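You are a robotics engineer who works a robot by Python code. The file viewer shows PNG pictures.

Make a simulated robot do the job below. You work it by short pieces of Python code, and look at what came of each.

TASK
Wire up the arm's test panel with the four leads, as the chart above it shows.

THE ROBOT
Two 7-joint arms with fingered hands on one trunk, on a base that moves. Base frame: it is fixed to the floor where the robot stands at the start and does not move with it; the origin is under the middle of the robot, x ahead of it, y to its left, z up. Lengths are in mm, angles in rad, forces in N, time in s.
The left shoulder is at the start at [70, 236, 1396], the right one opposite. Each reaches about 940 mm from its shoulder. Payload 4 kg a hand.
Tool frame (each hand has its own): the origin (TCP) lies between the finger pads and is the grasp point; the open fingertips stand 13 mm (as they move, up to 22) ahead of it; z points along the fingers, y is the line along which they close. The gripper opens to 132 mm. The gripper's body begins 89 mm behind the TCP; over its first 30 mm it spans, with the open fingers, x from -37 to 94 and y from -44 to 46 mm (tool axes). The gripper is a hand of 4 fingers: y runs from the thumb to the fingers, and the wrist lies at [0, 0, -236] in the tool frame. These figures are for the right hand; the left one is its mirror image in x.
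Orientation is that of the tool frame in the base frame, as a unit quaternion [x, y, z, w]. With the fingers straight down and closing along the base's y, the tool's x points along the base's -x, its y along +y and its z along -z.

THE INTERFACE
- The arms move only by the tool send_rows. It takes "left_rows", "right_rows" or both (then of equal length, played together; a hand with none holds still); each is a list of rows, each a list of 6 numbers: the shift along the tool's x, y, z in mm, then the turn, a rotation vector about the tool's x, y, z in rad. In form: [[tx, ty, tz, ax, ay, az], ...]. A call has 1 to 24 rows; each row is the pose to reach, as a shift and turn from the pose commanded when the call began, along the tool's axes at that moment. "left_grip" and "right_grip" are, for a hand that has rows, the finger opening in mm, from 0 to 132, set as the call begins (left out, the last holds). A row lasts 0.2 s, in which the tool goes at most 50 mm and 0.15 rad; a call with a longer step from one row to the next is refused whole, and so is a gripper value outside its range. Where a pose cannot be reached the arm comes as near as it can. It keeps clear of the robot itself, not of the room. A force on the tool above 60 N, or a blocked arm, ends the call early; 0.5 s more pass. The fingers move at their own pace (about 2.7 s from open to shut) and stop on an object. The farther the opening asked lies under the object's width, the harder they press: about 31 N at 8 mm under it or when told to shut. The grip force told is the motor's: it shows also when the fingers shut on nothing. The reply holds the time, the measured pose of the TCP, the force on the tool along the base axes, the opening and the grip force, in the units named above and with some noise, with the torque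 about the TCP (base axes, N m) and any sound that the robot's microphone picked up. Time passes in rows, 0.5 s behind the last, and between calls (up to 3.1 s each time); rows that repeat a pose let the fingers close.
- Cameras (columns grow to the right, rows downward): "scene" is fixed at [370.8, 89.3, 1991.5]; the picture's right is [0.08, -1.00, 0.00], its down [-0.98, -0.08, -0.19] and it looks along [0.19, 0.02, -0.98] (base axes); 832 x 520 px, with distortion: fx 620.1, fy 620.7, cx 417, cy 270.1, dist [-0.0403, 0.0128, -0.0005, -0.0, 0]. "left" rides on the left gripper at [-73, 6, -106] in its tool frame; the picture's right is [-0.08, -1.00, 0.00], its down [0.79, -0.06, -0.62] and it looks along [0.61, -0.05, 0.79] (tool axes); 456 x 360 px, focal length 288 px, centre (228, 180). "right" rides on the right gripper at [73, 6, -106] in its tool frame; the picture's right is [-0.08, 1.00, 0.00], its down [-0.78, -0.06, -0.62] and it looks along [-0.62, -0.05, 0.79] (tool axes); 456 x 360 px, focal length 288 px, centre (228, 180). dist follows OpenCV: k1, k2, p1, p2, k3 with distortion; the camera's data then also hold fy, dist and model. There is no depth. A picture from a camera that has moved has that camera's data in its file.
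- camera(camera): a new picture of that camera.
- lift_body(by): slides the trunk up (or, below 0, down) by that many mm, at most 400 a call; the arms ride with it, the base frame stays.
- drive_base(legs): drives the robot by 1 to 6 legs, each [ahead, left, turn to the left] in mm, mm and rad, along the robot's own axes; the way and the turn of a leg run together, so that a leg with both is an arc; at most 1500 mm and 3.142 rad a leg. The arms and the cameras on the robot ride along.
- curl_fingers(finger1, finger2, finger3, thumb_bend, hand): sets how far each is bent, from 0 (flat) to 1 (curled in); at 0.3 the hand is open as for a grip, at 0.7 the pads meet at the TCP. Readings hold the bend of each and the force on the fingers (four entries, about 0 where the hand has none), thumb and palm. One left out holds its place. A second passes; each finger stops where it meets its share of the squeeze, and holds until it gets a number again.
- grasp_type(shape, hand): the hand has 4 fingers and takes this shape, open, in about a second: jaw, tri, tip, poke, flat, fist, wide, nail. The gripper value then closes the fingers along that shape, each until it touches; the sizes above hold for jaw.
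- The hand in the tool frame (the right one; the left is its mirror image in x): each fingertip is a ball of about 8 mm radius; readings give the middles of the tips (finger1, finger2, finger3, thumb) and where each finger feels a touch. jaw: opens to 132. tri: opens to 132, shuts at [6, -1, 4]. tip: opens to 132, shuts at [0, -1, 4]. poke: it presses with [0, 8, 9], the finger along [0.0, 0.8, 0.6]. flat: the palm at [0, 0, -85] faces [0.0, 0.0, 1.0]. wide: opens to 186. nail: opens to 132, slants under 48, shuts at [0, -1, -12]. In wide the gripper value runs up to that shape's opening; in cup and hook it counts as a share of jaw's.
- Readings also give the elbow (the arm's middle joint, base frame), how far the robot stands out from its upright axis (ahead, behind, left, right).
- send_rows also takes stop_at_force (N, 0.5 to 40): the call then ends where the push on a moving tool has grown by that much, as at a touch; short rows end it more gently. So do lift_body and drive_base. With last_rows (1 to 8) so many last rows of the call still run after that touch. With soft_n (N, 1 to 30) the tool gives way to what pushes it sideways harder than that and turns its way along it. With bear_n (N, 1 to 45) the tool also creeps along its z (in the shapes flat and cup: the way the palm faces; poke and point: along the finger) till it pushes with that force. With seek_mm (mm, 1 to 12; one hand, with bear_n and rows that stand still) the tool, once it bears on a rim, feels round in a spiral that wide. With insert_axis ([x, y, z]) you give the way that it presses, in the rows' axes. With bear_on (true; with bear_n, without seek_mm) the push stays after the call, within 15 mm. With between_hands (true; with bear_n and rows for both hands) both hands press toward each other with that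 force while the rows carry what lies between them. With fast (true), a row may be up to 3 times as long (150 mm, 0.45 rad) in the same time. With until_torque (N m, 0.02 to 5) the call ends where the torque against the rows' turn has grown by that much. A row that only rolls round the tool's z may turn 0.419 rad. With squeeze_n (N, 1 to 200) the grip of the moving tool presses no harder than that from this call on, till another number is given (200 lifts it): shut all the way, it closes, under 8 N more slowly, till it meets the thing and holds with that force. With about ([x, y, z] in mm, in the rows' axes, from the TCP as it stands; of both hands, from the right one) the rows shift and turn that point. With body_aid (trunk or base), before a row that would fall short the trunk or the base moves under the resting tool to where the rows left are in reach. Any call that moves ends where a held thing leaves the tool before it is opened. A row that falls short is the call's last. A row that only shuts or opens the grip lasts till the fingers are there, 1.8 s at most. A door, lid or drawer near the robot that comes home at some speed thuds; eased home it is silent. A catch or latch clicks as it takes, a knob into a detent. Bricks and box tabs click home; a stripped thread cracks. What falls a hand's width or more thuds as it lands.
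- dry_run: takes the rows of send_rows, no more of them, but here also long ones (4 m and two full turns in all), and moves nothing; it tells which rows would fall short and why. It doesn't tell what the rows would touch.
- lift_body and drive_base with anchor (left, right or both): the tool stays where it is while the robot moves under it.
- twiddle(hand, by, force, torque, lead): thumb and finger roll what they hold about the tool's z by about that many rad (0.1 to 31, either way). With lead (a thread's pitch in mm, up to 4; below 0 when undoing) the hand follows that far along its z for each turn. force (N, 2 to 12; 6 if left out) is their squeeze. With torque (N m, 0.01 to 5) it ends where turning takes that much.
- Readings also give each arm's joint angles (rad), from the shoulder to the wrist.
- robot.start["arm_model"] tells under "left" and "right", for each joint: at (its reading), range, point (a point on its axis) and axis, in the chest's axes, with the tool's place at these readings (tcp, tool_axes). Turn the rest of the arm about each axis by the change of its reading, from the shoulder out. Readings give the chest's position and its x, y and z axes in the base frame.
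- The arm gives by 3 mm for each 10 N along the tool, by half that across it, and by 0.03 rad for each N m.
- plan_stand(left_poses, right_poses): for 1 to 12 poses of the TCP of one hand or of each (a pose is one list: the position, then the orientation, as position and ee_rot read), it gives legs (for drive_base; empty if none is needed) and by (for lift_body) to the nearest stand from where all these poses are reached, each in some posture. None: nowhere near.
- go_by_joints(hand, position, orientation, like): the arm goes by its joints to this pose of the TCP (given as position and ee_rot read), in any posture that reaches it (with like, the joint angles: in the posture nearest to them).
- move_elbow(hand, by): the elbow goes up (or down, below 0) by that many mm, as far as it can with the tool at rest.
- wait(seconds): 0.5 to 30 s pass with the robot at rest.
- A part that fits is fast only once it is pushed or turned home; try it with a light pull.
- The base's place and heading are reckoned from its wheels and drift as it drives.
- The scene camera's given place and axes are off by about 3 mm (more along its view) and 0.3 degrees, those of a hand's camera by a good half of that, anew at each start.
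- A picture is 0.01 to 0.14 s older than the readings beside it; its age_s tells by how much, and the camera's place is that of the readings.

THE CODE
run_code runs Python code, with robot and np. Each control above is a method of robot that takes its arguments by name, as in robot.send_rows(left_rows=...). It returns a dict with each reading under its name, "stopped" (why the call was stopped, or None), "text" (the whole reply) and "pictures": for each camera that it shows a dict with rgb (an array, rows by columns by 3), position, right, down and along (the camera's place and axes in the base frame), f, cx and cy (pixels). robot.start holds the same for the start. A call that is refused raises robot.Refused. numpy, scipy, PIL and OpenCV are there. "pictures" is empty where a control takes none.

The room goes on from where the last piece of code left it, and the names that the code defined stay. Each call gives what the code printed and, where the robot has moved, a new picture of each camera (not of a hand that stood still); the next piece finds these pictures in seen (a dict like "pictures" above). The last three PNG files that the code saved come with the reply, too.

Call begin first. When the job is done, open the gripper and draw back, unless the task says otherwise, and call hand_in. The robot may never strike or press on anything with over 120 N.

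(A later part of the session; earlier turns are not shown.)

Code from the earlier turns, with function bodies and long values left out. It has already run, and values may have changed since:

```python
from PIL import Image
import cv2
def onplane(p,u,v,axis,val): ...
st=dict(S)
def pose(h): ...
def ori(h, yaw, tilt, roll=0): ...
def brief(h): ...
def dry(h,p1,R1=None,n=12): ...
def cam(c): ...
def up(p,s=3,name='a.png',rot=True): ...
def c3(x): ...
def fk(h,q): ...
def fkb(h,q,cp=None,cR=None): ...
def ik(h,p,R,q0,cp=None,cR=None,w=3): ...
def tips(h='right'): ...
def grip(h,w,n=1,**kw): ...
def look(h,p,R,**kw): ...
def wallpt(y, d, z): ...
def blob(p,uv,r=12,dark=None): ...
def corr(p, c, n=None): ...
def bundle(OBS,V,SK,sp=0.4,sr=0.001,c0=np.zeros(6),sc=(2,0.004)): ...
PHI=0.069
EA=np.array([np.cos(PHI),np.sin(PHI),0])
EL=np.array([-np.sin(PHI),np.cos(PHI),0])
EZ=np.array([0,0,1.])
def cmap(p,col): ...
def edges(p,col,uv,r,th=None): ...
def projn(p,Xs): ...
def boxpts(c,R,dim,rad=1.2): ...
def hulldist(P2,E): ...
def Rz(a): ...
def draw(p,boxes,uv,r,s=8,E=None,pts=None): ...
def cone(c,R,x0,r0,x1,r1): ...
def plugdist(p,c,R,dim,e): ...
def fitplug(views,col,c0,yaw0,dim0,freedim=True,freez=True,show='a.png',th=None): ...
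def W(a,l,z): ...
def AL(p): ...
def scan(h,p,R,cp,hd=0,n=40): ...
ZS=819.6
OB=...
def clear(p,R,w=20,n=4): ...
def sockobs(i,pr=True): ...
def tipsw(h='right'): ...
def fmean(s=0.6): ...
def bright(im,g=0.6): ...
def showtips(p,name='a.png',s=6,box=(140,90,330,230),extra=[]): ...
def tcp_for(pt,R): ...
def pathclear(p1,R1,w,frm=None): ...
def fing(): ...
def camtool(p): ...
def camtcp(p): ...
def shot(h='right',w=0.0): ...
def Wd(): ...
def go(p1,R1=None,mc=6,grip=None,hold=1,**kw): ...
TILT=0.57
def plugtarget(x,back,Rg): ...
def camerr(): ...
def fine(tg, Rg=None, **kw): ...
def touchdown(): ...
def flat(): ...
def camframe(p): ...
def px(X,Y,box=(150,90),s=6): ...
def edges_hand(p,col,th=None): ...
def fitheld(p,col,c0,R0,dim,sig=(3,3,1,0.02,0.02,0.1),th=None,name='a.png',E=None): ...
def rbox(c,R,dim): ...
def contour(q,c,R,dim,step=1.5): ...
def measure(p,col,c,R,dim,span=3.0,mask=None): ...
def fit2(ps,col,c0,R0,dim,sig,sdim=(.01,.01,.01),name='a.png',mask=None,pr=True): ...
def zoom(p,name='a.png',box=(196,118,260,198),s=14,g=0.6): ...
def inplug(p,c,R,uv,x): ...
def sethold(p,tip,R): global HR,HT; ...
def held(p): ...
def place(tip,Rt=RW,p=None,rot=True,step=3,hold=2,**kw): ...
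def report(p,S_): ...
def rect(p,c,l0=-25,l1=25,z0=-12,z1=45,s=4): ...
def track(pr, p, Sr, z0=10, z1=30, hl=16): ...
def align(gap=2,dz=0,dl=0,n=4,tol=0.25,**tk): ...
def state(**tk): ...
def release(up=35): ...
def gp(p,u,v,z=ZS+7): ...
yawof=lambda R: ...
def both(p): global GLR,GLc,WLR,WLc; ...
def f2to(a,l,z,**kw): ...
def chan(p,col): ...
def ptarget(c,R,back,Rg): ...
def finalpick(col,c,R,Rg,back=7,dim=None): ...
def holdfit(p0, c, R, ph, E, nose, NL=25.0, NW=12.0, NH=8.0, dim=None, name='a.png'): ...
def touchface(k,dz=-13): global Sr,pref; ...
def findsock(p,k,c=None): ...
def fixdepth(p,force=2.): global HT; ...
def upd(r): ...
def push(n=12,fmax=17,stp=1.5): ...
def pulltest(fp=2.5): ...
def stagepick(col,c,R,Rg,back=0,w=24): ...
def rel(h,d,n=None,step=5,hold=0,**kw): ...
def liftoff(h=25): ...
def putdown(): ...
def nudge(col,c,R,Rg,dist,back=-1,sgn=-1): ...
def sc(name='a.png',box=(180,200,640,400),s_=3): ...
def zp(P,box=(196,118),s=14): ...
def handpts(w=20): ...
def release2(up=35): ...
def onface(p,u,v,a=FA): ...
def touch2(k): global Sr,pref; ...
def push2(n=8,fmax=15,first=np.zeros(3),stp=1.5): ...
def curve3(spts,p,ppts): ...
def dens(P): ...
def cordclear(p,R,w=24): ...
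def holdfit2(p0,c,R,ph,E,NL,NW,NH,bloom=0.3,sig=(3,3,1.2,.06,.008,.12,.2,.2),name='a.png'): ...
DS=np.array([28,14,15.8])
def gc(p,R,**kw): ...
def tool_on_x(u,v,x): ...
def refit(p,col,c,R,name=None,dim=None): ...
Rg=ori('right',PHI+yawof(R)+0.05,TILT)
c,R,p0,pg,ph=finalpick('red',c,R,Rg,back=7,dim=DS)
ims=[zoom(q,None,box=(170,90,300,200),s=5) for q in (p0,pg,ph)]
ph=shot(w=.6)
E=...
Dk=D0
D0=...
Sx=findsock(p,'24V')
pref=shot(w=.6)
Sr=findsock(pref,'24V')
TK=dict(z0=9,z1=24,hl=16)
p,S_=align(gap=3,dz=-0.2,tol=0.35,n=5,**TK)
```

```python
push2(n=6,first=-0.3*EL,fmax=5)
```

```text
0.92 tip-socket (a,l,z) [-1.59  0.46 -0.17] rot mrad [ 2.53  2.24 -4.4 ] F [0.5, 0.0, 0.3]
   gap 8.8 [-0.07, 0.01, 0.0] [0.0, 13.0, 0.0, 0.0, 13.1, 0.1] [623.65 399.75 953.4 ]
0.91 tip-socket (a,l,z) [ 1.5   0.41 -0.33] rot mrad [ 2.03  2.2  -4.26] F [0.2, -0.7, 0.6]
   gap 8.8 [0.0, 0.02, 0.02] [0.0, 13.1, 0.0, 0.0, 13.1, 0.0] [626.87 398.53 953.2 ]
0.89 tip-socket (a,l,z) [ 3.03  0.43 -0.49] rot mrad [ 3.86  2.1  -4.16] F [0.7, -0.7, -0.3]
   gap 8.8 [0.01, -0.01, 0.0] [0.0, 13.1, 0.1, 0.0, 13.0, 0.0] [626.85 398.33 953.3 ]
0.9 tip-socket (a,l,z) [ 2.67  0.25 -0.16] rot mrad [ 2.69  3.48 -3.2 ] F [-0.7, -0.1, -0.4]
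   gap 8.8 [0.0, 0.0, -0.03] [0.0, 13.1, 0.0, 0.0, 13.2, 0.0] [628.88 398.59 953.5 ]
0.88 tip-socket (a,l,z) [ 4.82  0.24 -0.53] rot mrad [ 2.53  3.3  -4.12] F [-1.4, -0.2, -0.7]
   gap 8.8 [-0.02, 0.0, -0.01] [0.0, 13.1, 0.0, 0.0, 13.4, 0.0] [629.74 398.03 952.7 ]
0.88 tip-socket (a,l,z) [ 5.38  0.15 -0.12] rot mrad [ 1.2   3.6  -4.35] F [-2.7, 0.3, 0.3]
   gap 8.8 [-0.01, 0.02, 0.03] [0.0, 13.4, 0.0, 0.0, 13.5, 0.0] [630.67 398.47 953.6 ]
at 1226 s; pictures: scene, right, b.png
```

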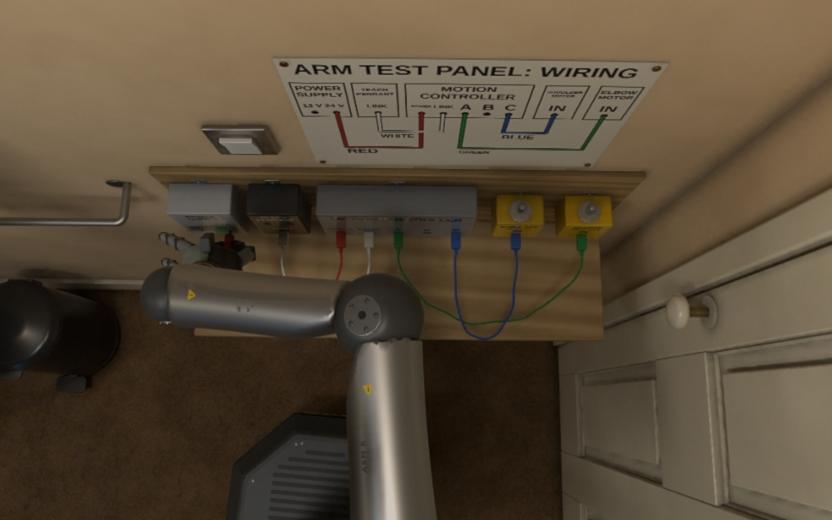

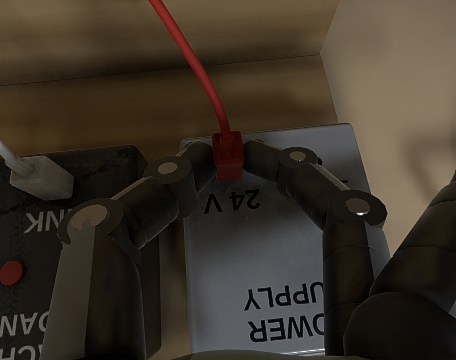

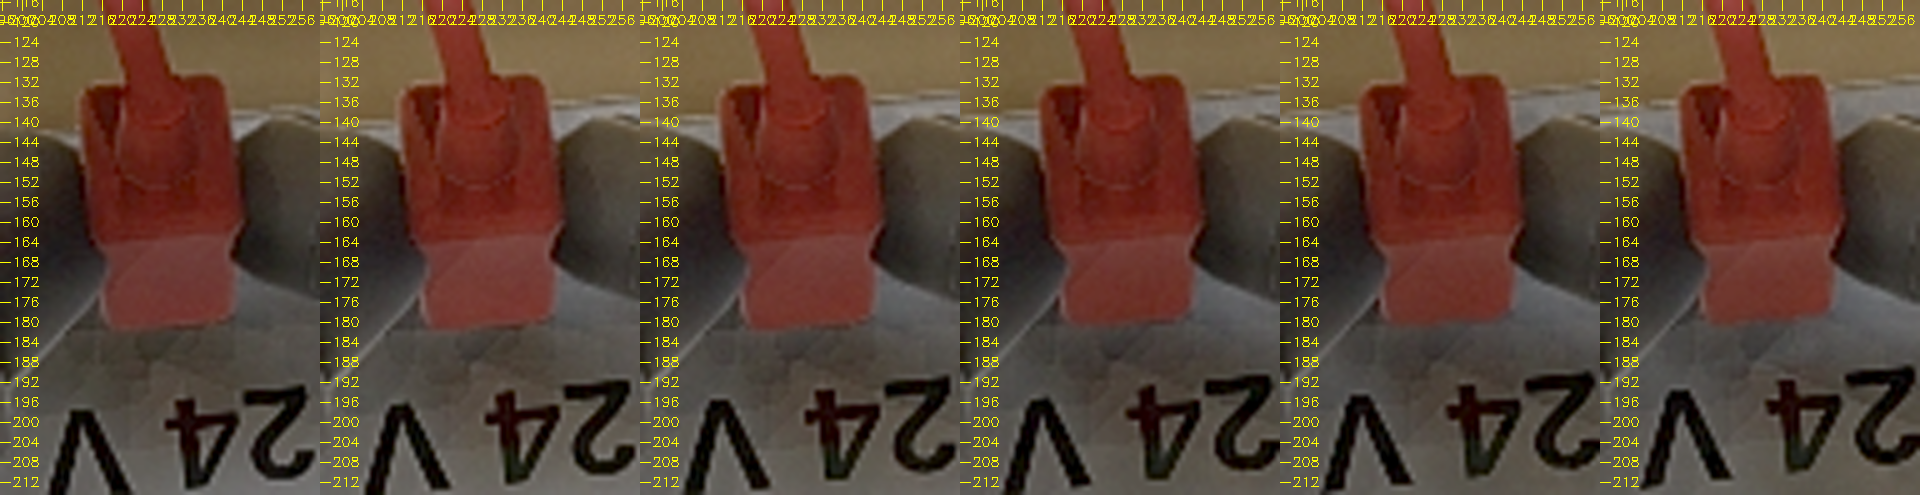

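```python
push2(n=9,fmax=15)
```

```text
0.89 tip-socket (a,l,z) [ 6.79  0.21 -0.06] rot mrad [ 0.51  3.24 -2.87] F [-4.4, -0.2, 0.4]
   gap 8.8 [0.02, 0.02, -0.02] [0.0, 13.5, 0.0, 0.0, 13.8, 0.0] [631.49 398.71 953.8 ]
0.87 tip-socket (a,l,z) [6.13 0.27 0.32] rot mrad [ 1.54  4.54 -4.09] F [-5.0, -0.2, -0.1]
   gap 8.8 [0.0, 0.02, -0.01] [0.1, 13.7, 0.0, 0.0, 14.0, 0.0] [632.   398.78 953.9 ]
0.88 tip-socket (a,l,z) [ 9.2   0.47 -0.64] rot mrad [ 1.69  6.28 -3.75] F [-6.6, -0.7, 1.0]
   gap 8.8 [-0.04, 0.03, -0.03] [0.1, 13.9, 0.0, 0.0, 14.6, 0.0] [633.44 399.38 953.3 ]
0.88 tip-socket (a,l,z) [ 8.92  0.45 -0.1 ] rot mrad [ 1.16  7.1  -1.02] F [-7.7, -1.0, -0.1]
   gap 8.8 [-0.02, 0.03, -0.03] [0.1, 14.2, 0.0, 0.0, 14.7, 0.1] [633.71 398.96 953.6 ]
0.88 tip-socket (a,l,z) [9.47 0.65 0.33] rot mrad [ 1.59  6.43 -2.23] F [-10.5, -1.6, 0.9]
   gap 8.8 [-0.07, 0.05, -0.04] [0.0, 14.2, 0.1, 0.0, 15.3, 0.1] [633.87 398.25 953.2 ]
0.87 tip-socket (a,l,z) [10.36  0.56  0.16] rot mrad [1.59 8.82 0.47] F [-11.7, -0.9, 0.4]
   gap 8.8 [0.01, 0.08, 0.0] [0.1, 14.6, 0.0, 0.0, 15.5, 0.1] [635.66 399.62 953.3 ]
0.87 tip-socket (a,l,z) [9.3  0.65 0.89] rot mrad [1.73 9.06 0.56] F [-13.9, -1.7, 0.9]
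   gap 8.8 [-0.02, 0.07, -0.03] [0.0, 14.9, 0.1, 0.0, 15.7, 0.0] [635.82 398.91 954.3 ]
  >> heard: snap
0.88 tip-socket (a,l,z) [14.75  0.52 -0.2 ] rot mrad [ 1.9   6.69 -0.51] F [-10.5, -1.3, -0.6]
   gap 8.8 [-0.01, 0.04, 0.0] [0.0, 14.6, 0.0, 0.1, 15.1, 0.0] [639.74 399.14 954.  ]
0.89 tip-socket (a,l,z) [15.    0.51 -0.33] rot mrad [1.84 7.4  0.17] F [-12.2, -1.7, 0.9]
   gap 8.8 [-0.03, 0.06, 0.04] [0.0, 14.6, 0.0, 0.0, 15.4, 0.0] [639.94 399.13 953.9 ]
at 1236 s; pictures: scene, right, b.png
```

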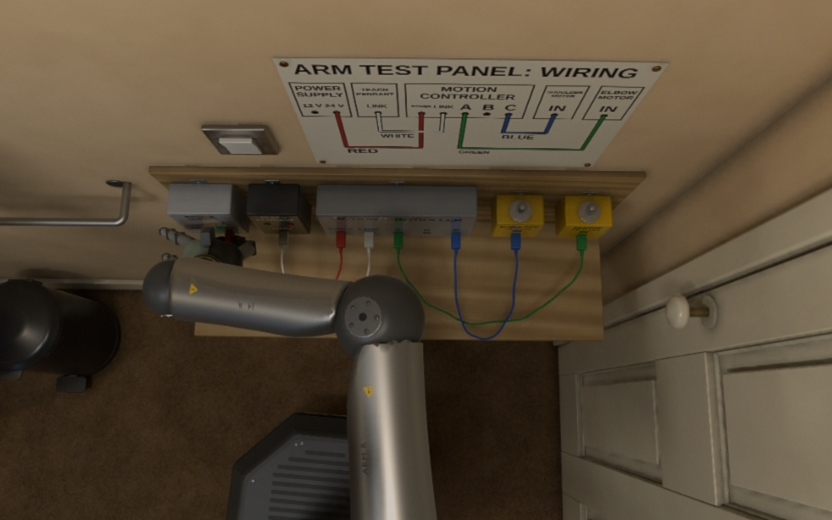

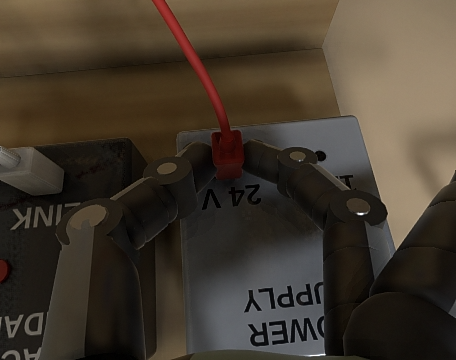

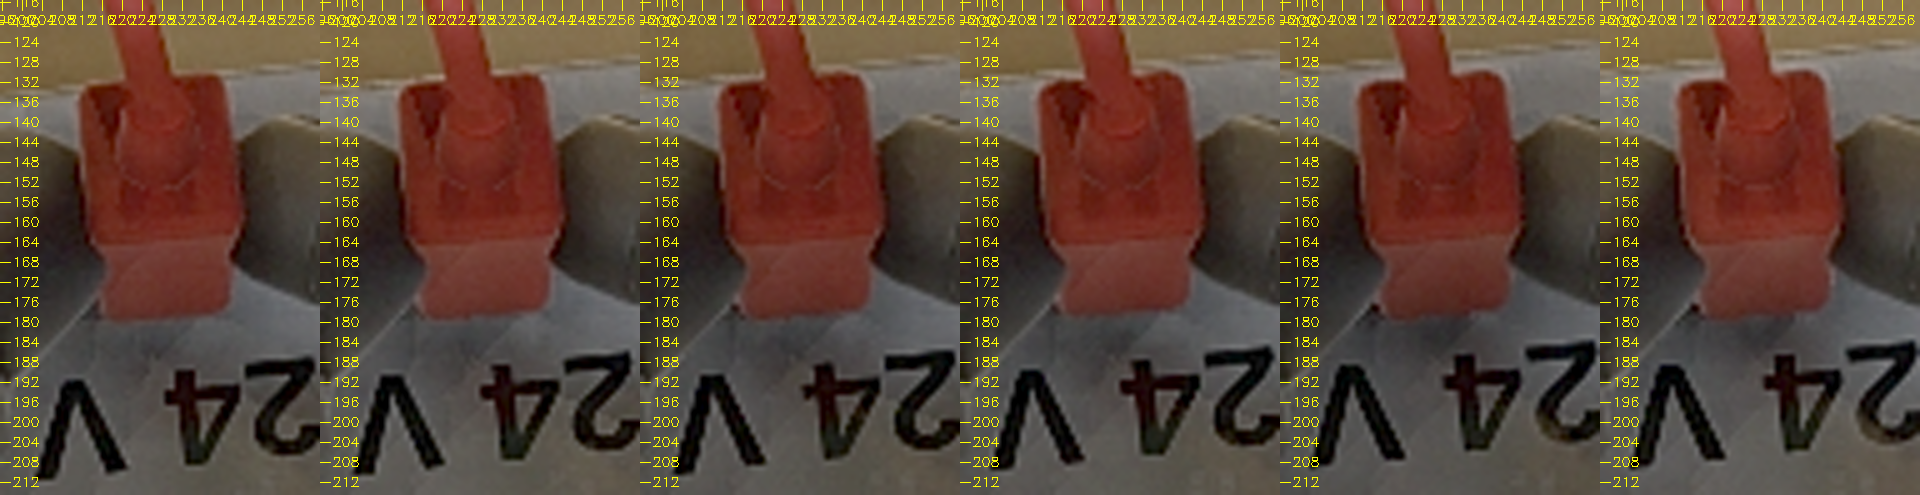

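```python
pulltest();release2()
OB['p_24V']=([622,389,937],[661,409,954])
go(W(580,399,1030),ori('right',PHI+0.05,TILT),step=12)
upd(robot.grasp_type(shape='tip',hand='right'));grip('right',120,2)
views=[]
for l in (350,160,-60):
    go(W(575,l,1020),ori('right',PHI+0.05,0.35),step=25,hold=2,grip=120)
    p=shot(w=.6);views.append(p)
for nm,p in zip(('a.png','b.png','c.png'),views):
    Image.fromarray(cv2.resize(bright(p['rgb'],0.75)[::-1,::-1],None,fx=3,fy=3,interpolation=cv2.INTER_CUBIC)).save(nm)
```

```text
0.89 tip-socket (a,l,z) [14.94  0.5  -0.36] rot mrad [ 2.01  6.82 -0.15] F [-11.7, -0.1, -0.1]
0.89 tip-socket (a,l,z) [13.79  0.58 -0.04] rot mrad [0.71 4.84 0.93] F [-8.1, -2.1, -0.3]
0.89 tip-socket (a,l,z) [13.56  0.4   0.  ] rot mrad [1.49 3.44 1.02] F [-5.7, 0.1, -0.3]
0.89 tip-socket (a,l,z) [14.33  0.38 -0.19] rot mrad [ 0.5   1.97 -2.84] F [-3.3, 0.0, -1.1]
0.89 tip-socket (a,l,z) [12.34  0.04 -0.12] rot mrad [ 3.16 -2.12 -0.79] F [1.2, 1.9, -0.2]
0.88 tip-socket (a,l,z) [12.08  0.02 -0.4 ] rot mrad [ 3.06 -2.84 -1.54] F [3.3, 3.0, -0.2]
[ 2.4  0.1 -0.2]
w 118.2 gf 0.0 ff [0.0, 0.0, 0.0, 0.1, 0.0, 0.0] touch None tips [0.2, 25.5, 5.3] [0.5, -25.9, 3.0] F [0.0, 1.2, -0.2] p [637.68 398.28 952.7 ]
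[[23.5, 104.4, -12.6], [0.2, 25.5, 5.3], [-23.3, 102.3, -12.7], [0.5, -25.9, 3.0]]
[-0.9, 1.0, 0.5]
at [ 581.73  399.54 1030.8 ] err [1.73 0.54 0.8 ] aerr 0.003 F [-0.4 -0.8  0.2] gf 0.1 clr (13.4, 'sp', 'rail') J [ 1.9 -0.1 -1.9  1.8 -1.3 -0.3  1.8]
at [ 575.24  349.07 1020.8 ] err [ 0.24 -0.93  0.8 ] aerr 0.001 F [0.3 0.1 0.6] gf 0.0 clr (31.5, 'sp', 'rail') J [ 1.9  0.1 -1.9  1.8 -1.2 -0.1  1.6]
at [ 575.24  160.62 1018.7 ] err [ 0.24  0.62 -1.3 ] aerr 0.003 F [-0.8 -0.2  0.5] gf 0.1 clr (63.8, 'sp', 'pend') J [ 2.   0.6 -2.   2.1 -1.1 -0.2  1.3]
at [ 573.87  -60.81 1018.6 ] err [-1.13 -0.81 -1.4 ] aerr 0.001 F [-0.4 -0.1 -0.3] gf 0.0 clr (63.8, 'sp', 'ctrl') J [ 2.1  1.2 -2.1  2.  -1.1 -0.1  0.7]
at 1262 s; pictures: scene, right, a.png, b.png, c.png
```

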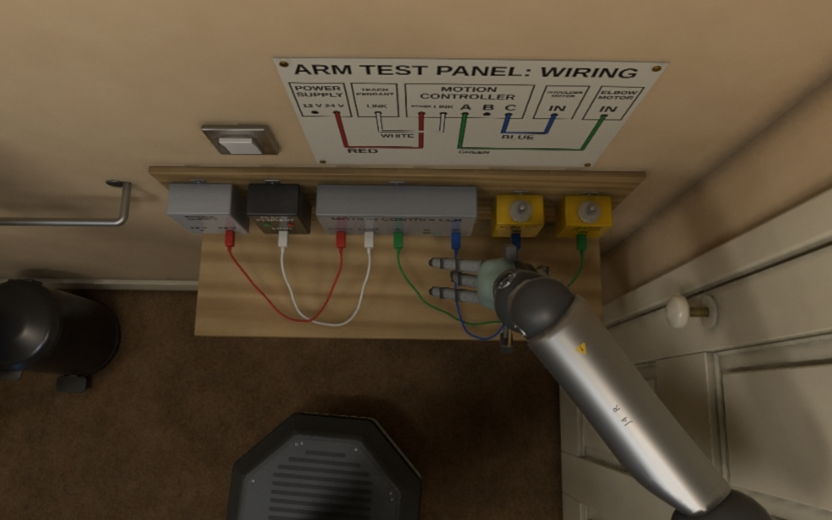

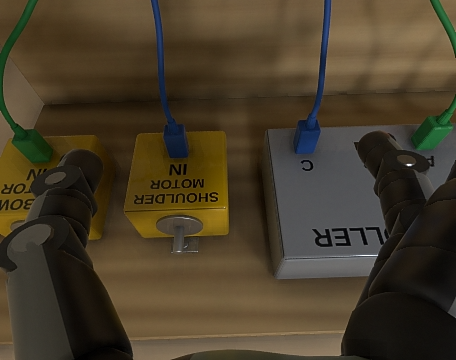

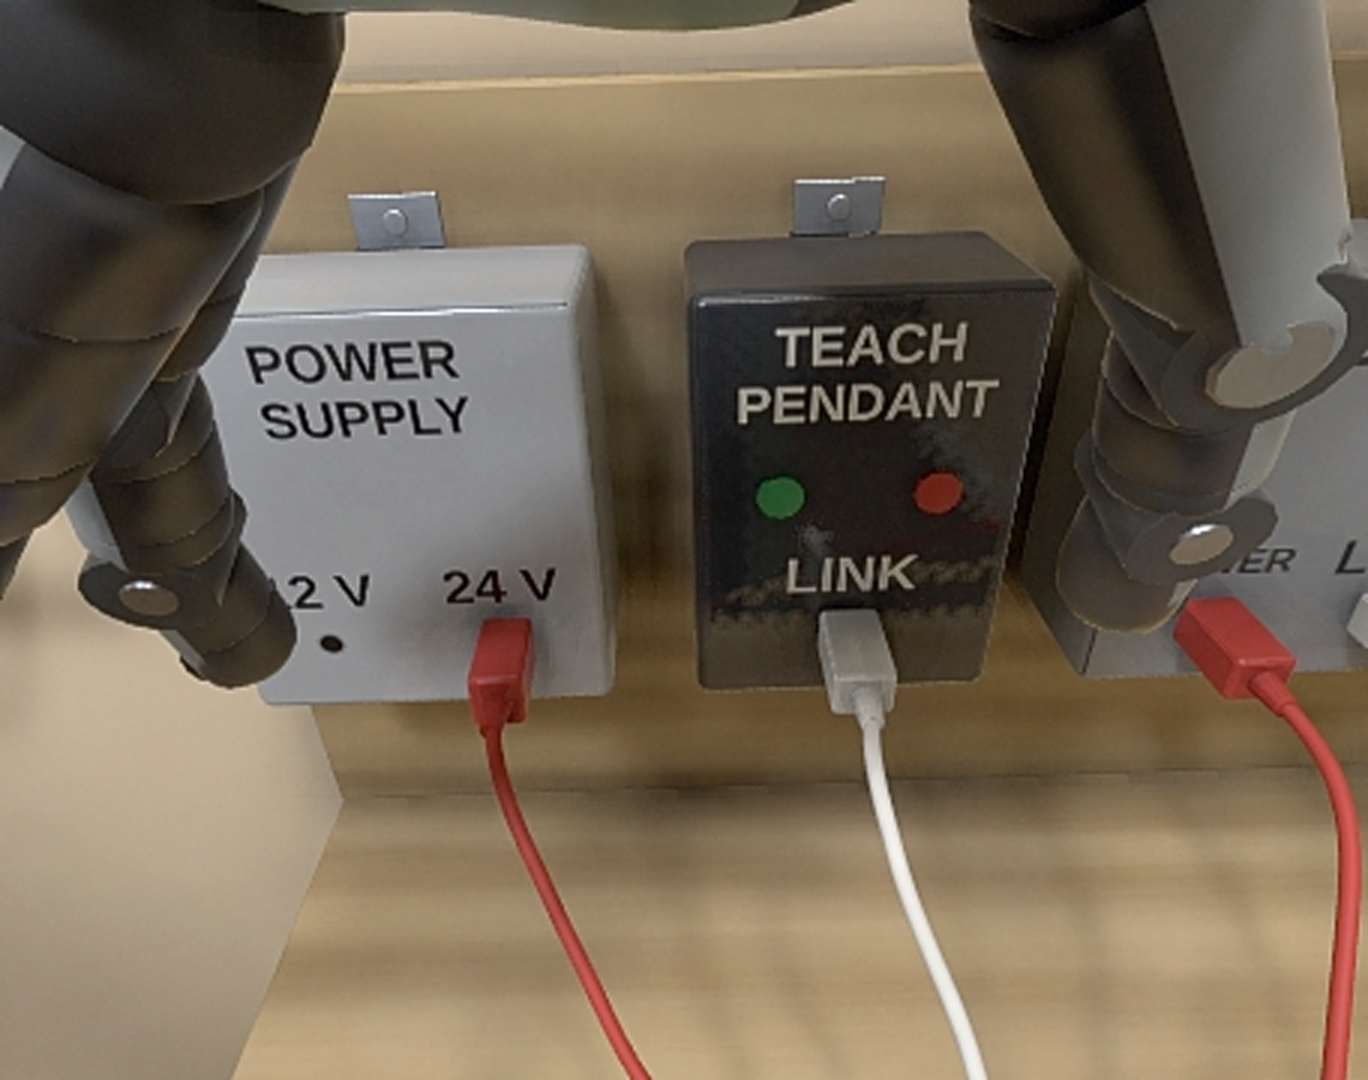

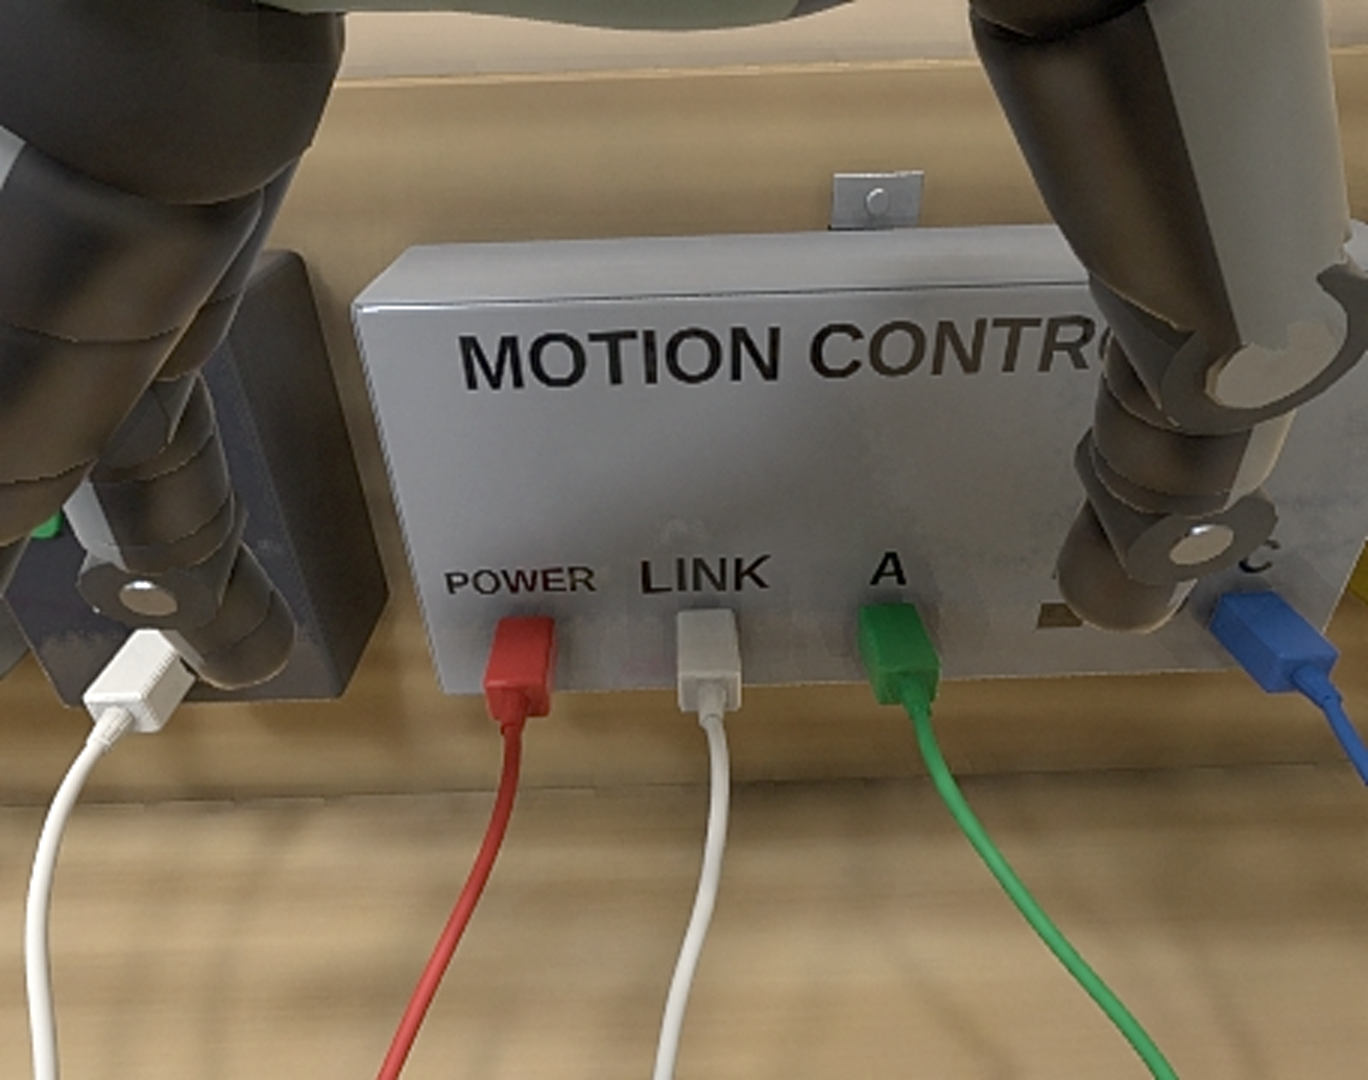

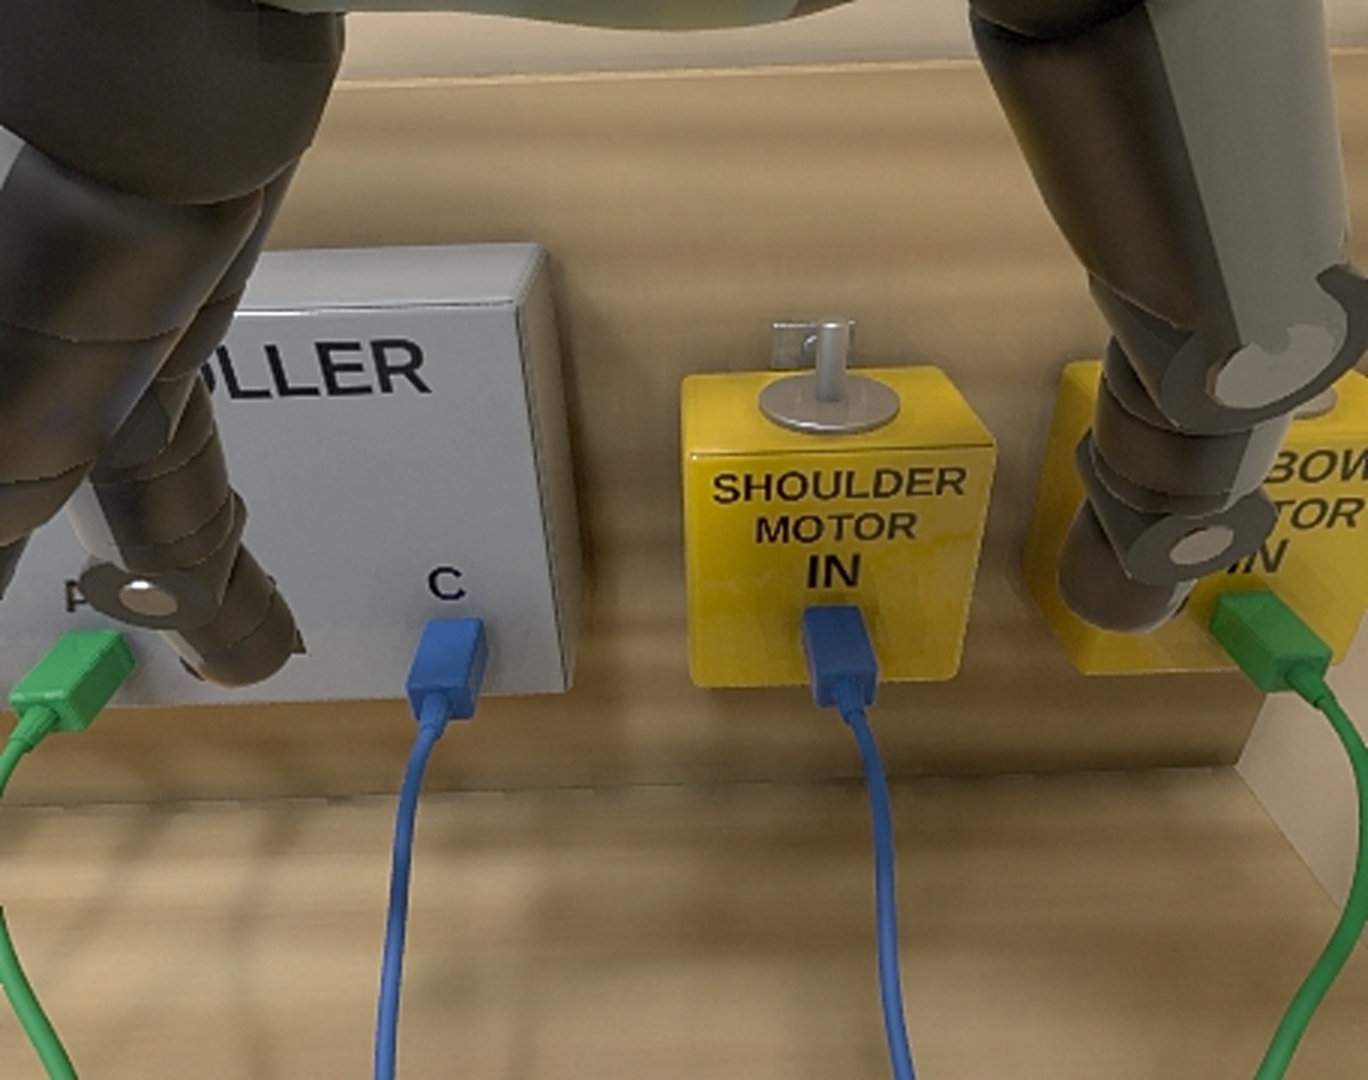

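```python
Rb=ori('right',PHI+0.1,0.2);tg=W(440,-40,1100)
r=dry('right',tg,Rb)
if 'every row is in reach' in r['text']:go(tg,Rb,step=20,hold=2)
upd(robot.wait(seconds=3));print(st['right_wrist_force'],st['right_gripper_width'],st['left_gripper_width'],st['right_elbow'])
s=sc('a.png',box=(150,40,690,360),s_=3)
```

```text
every row is in reach
right fingertips at the last pose, as now bent (base frame): [[400.0, 89.0, 1109.0], [432.0, 58.0, 1096.0], [445.0, 95.0, 1117.0], [454.0, -78.0, 1097.0]]
at [ 442.93  -38.03 1101.2 ] err [2.93 1.97 1.2 ] aerr 0.007 F [0.5 0.1 0.4] gf 0.1 clr (68.9, 'sp', 'ctrl') J [ 2.5  1.3 -2.2  2.4 -1.5  0.2  0.9]
[-0.1, 0.6, -0.5] 120.6 131.4 [192.0, -231.3, 1388.0]
at 1267 s; pictures: scene, right, a.png
```

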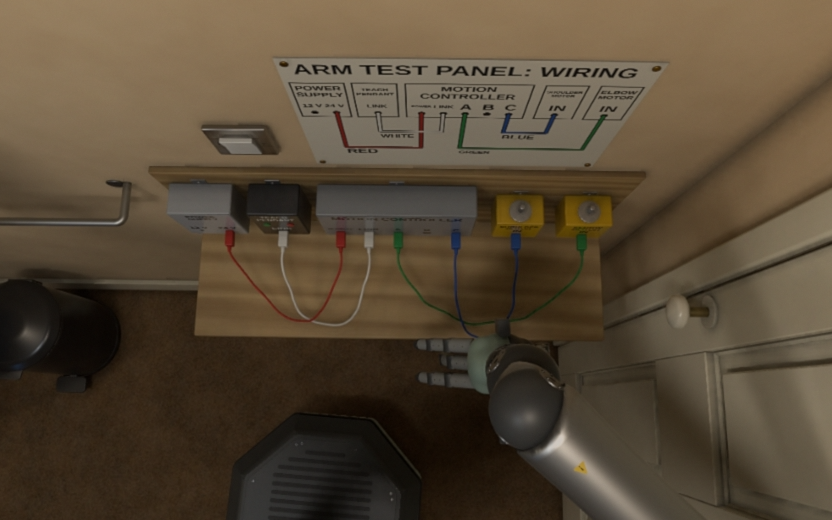

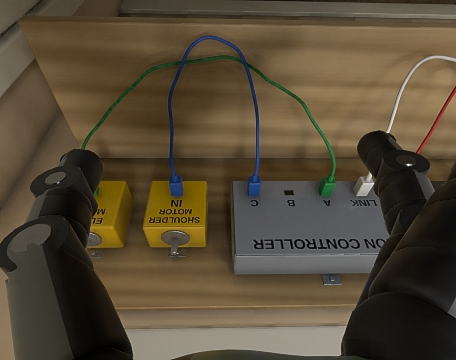

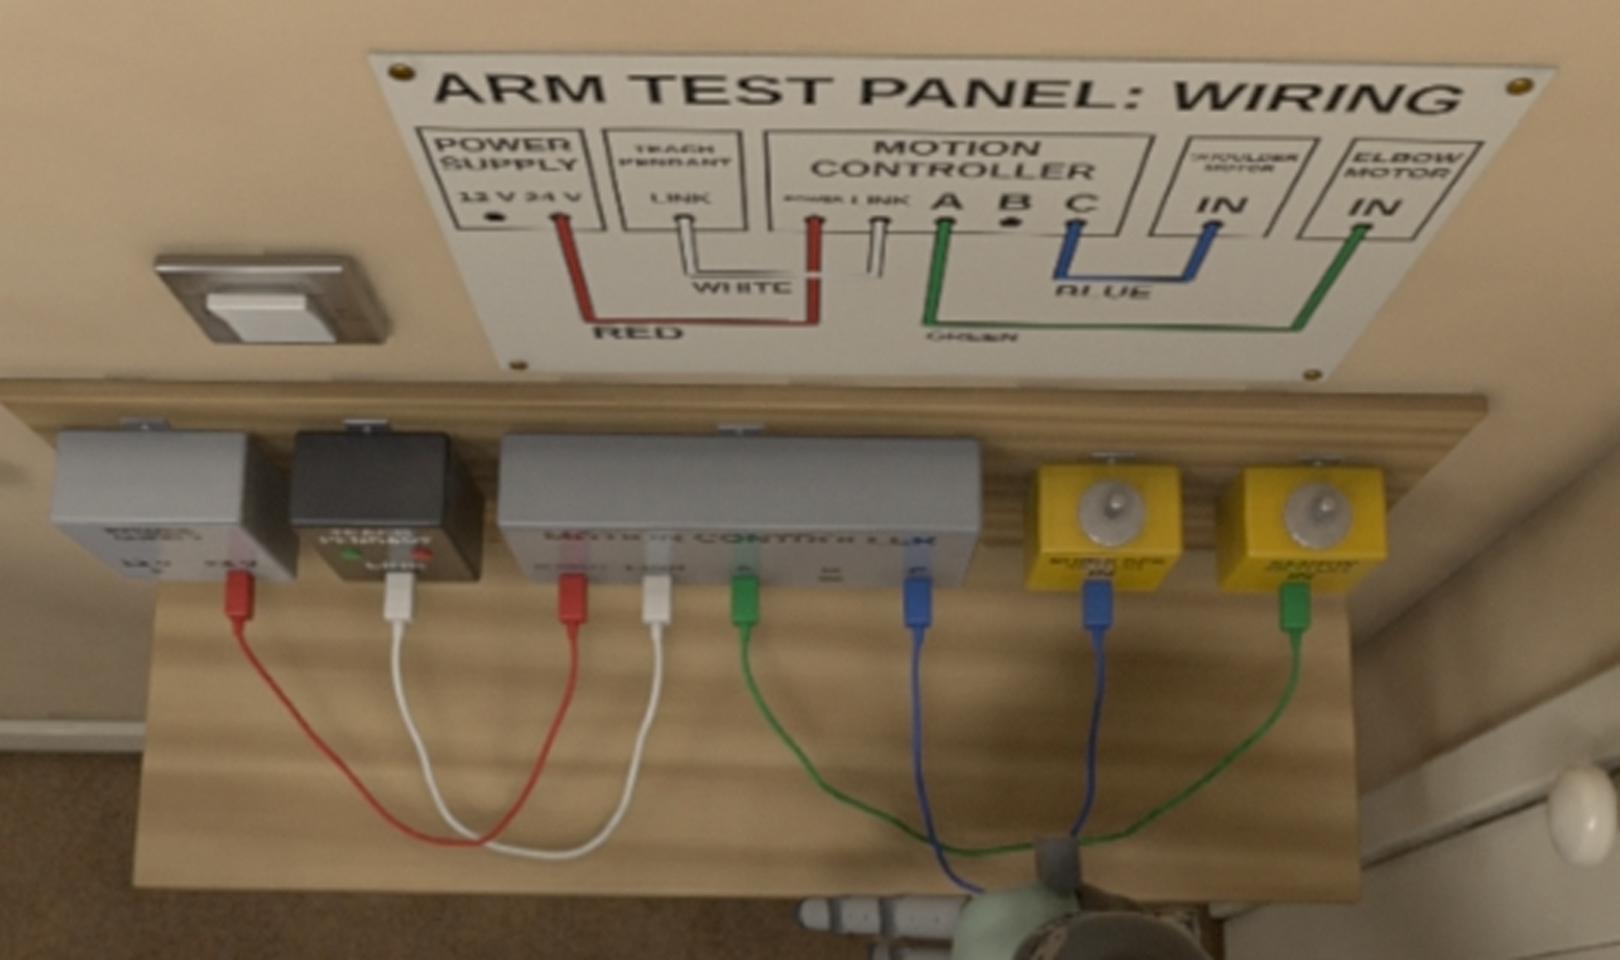

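Request:
hand_in()

```text
Handed in.
```

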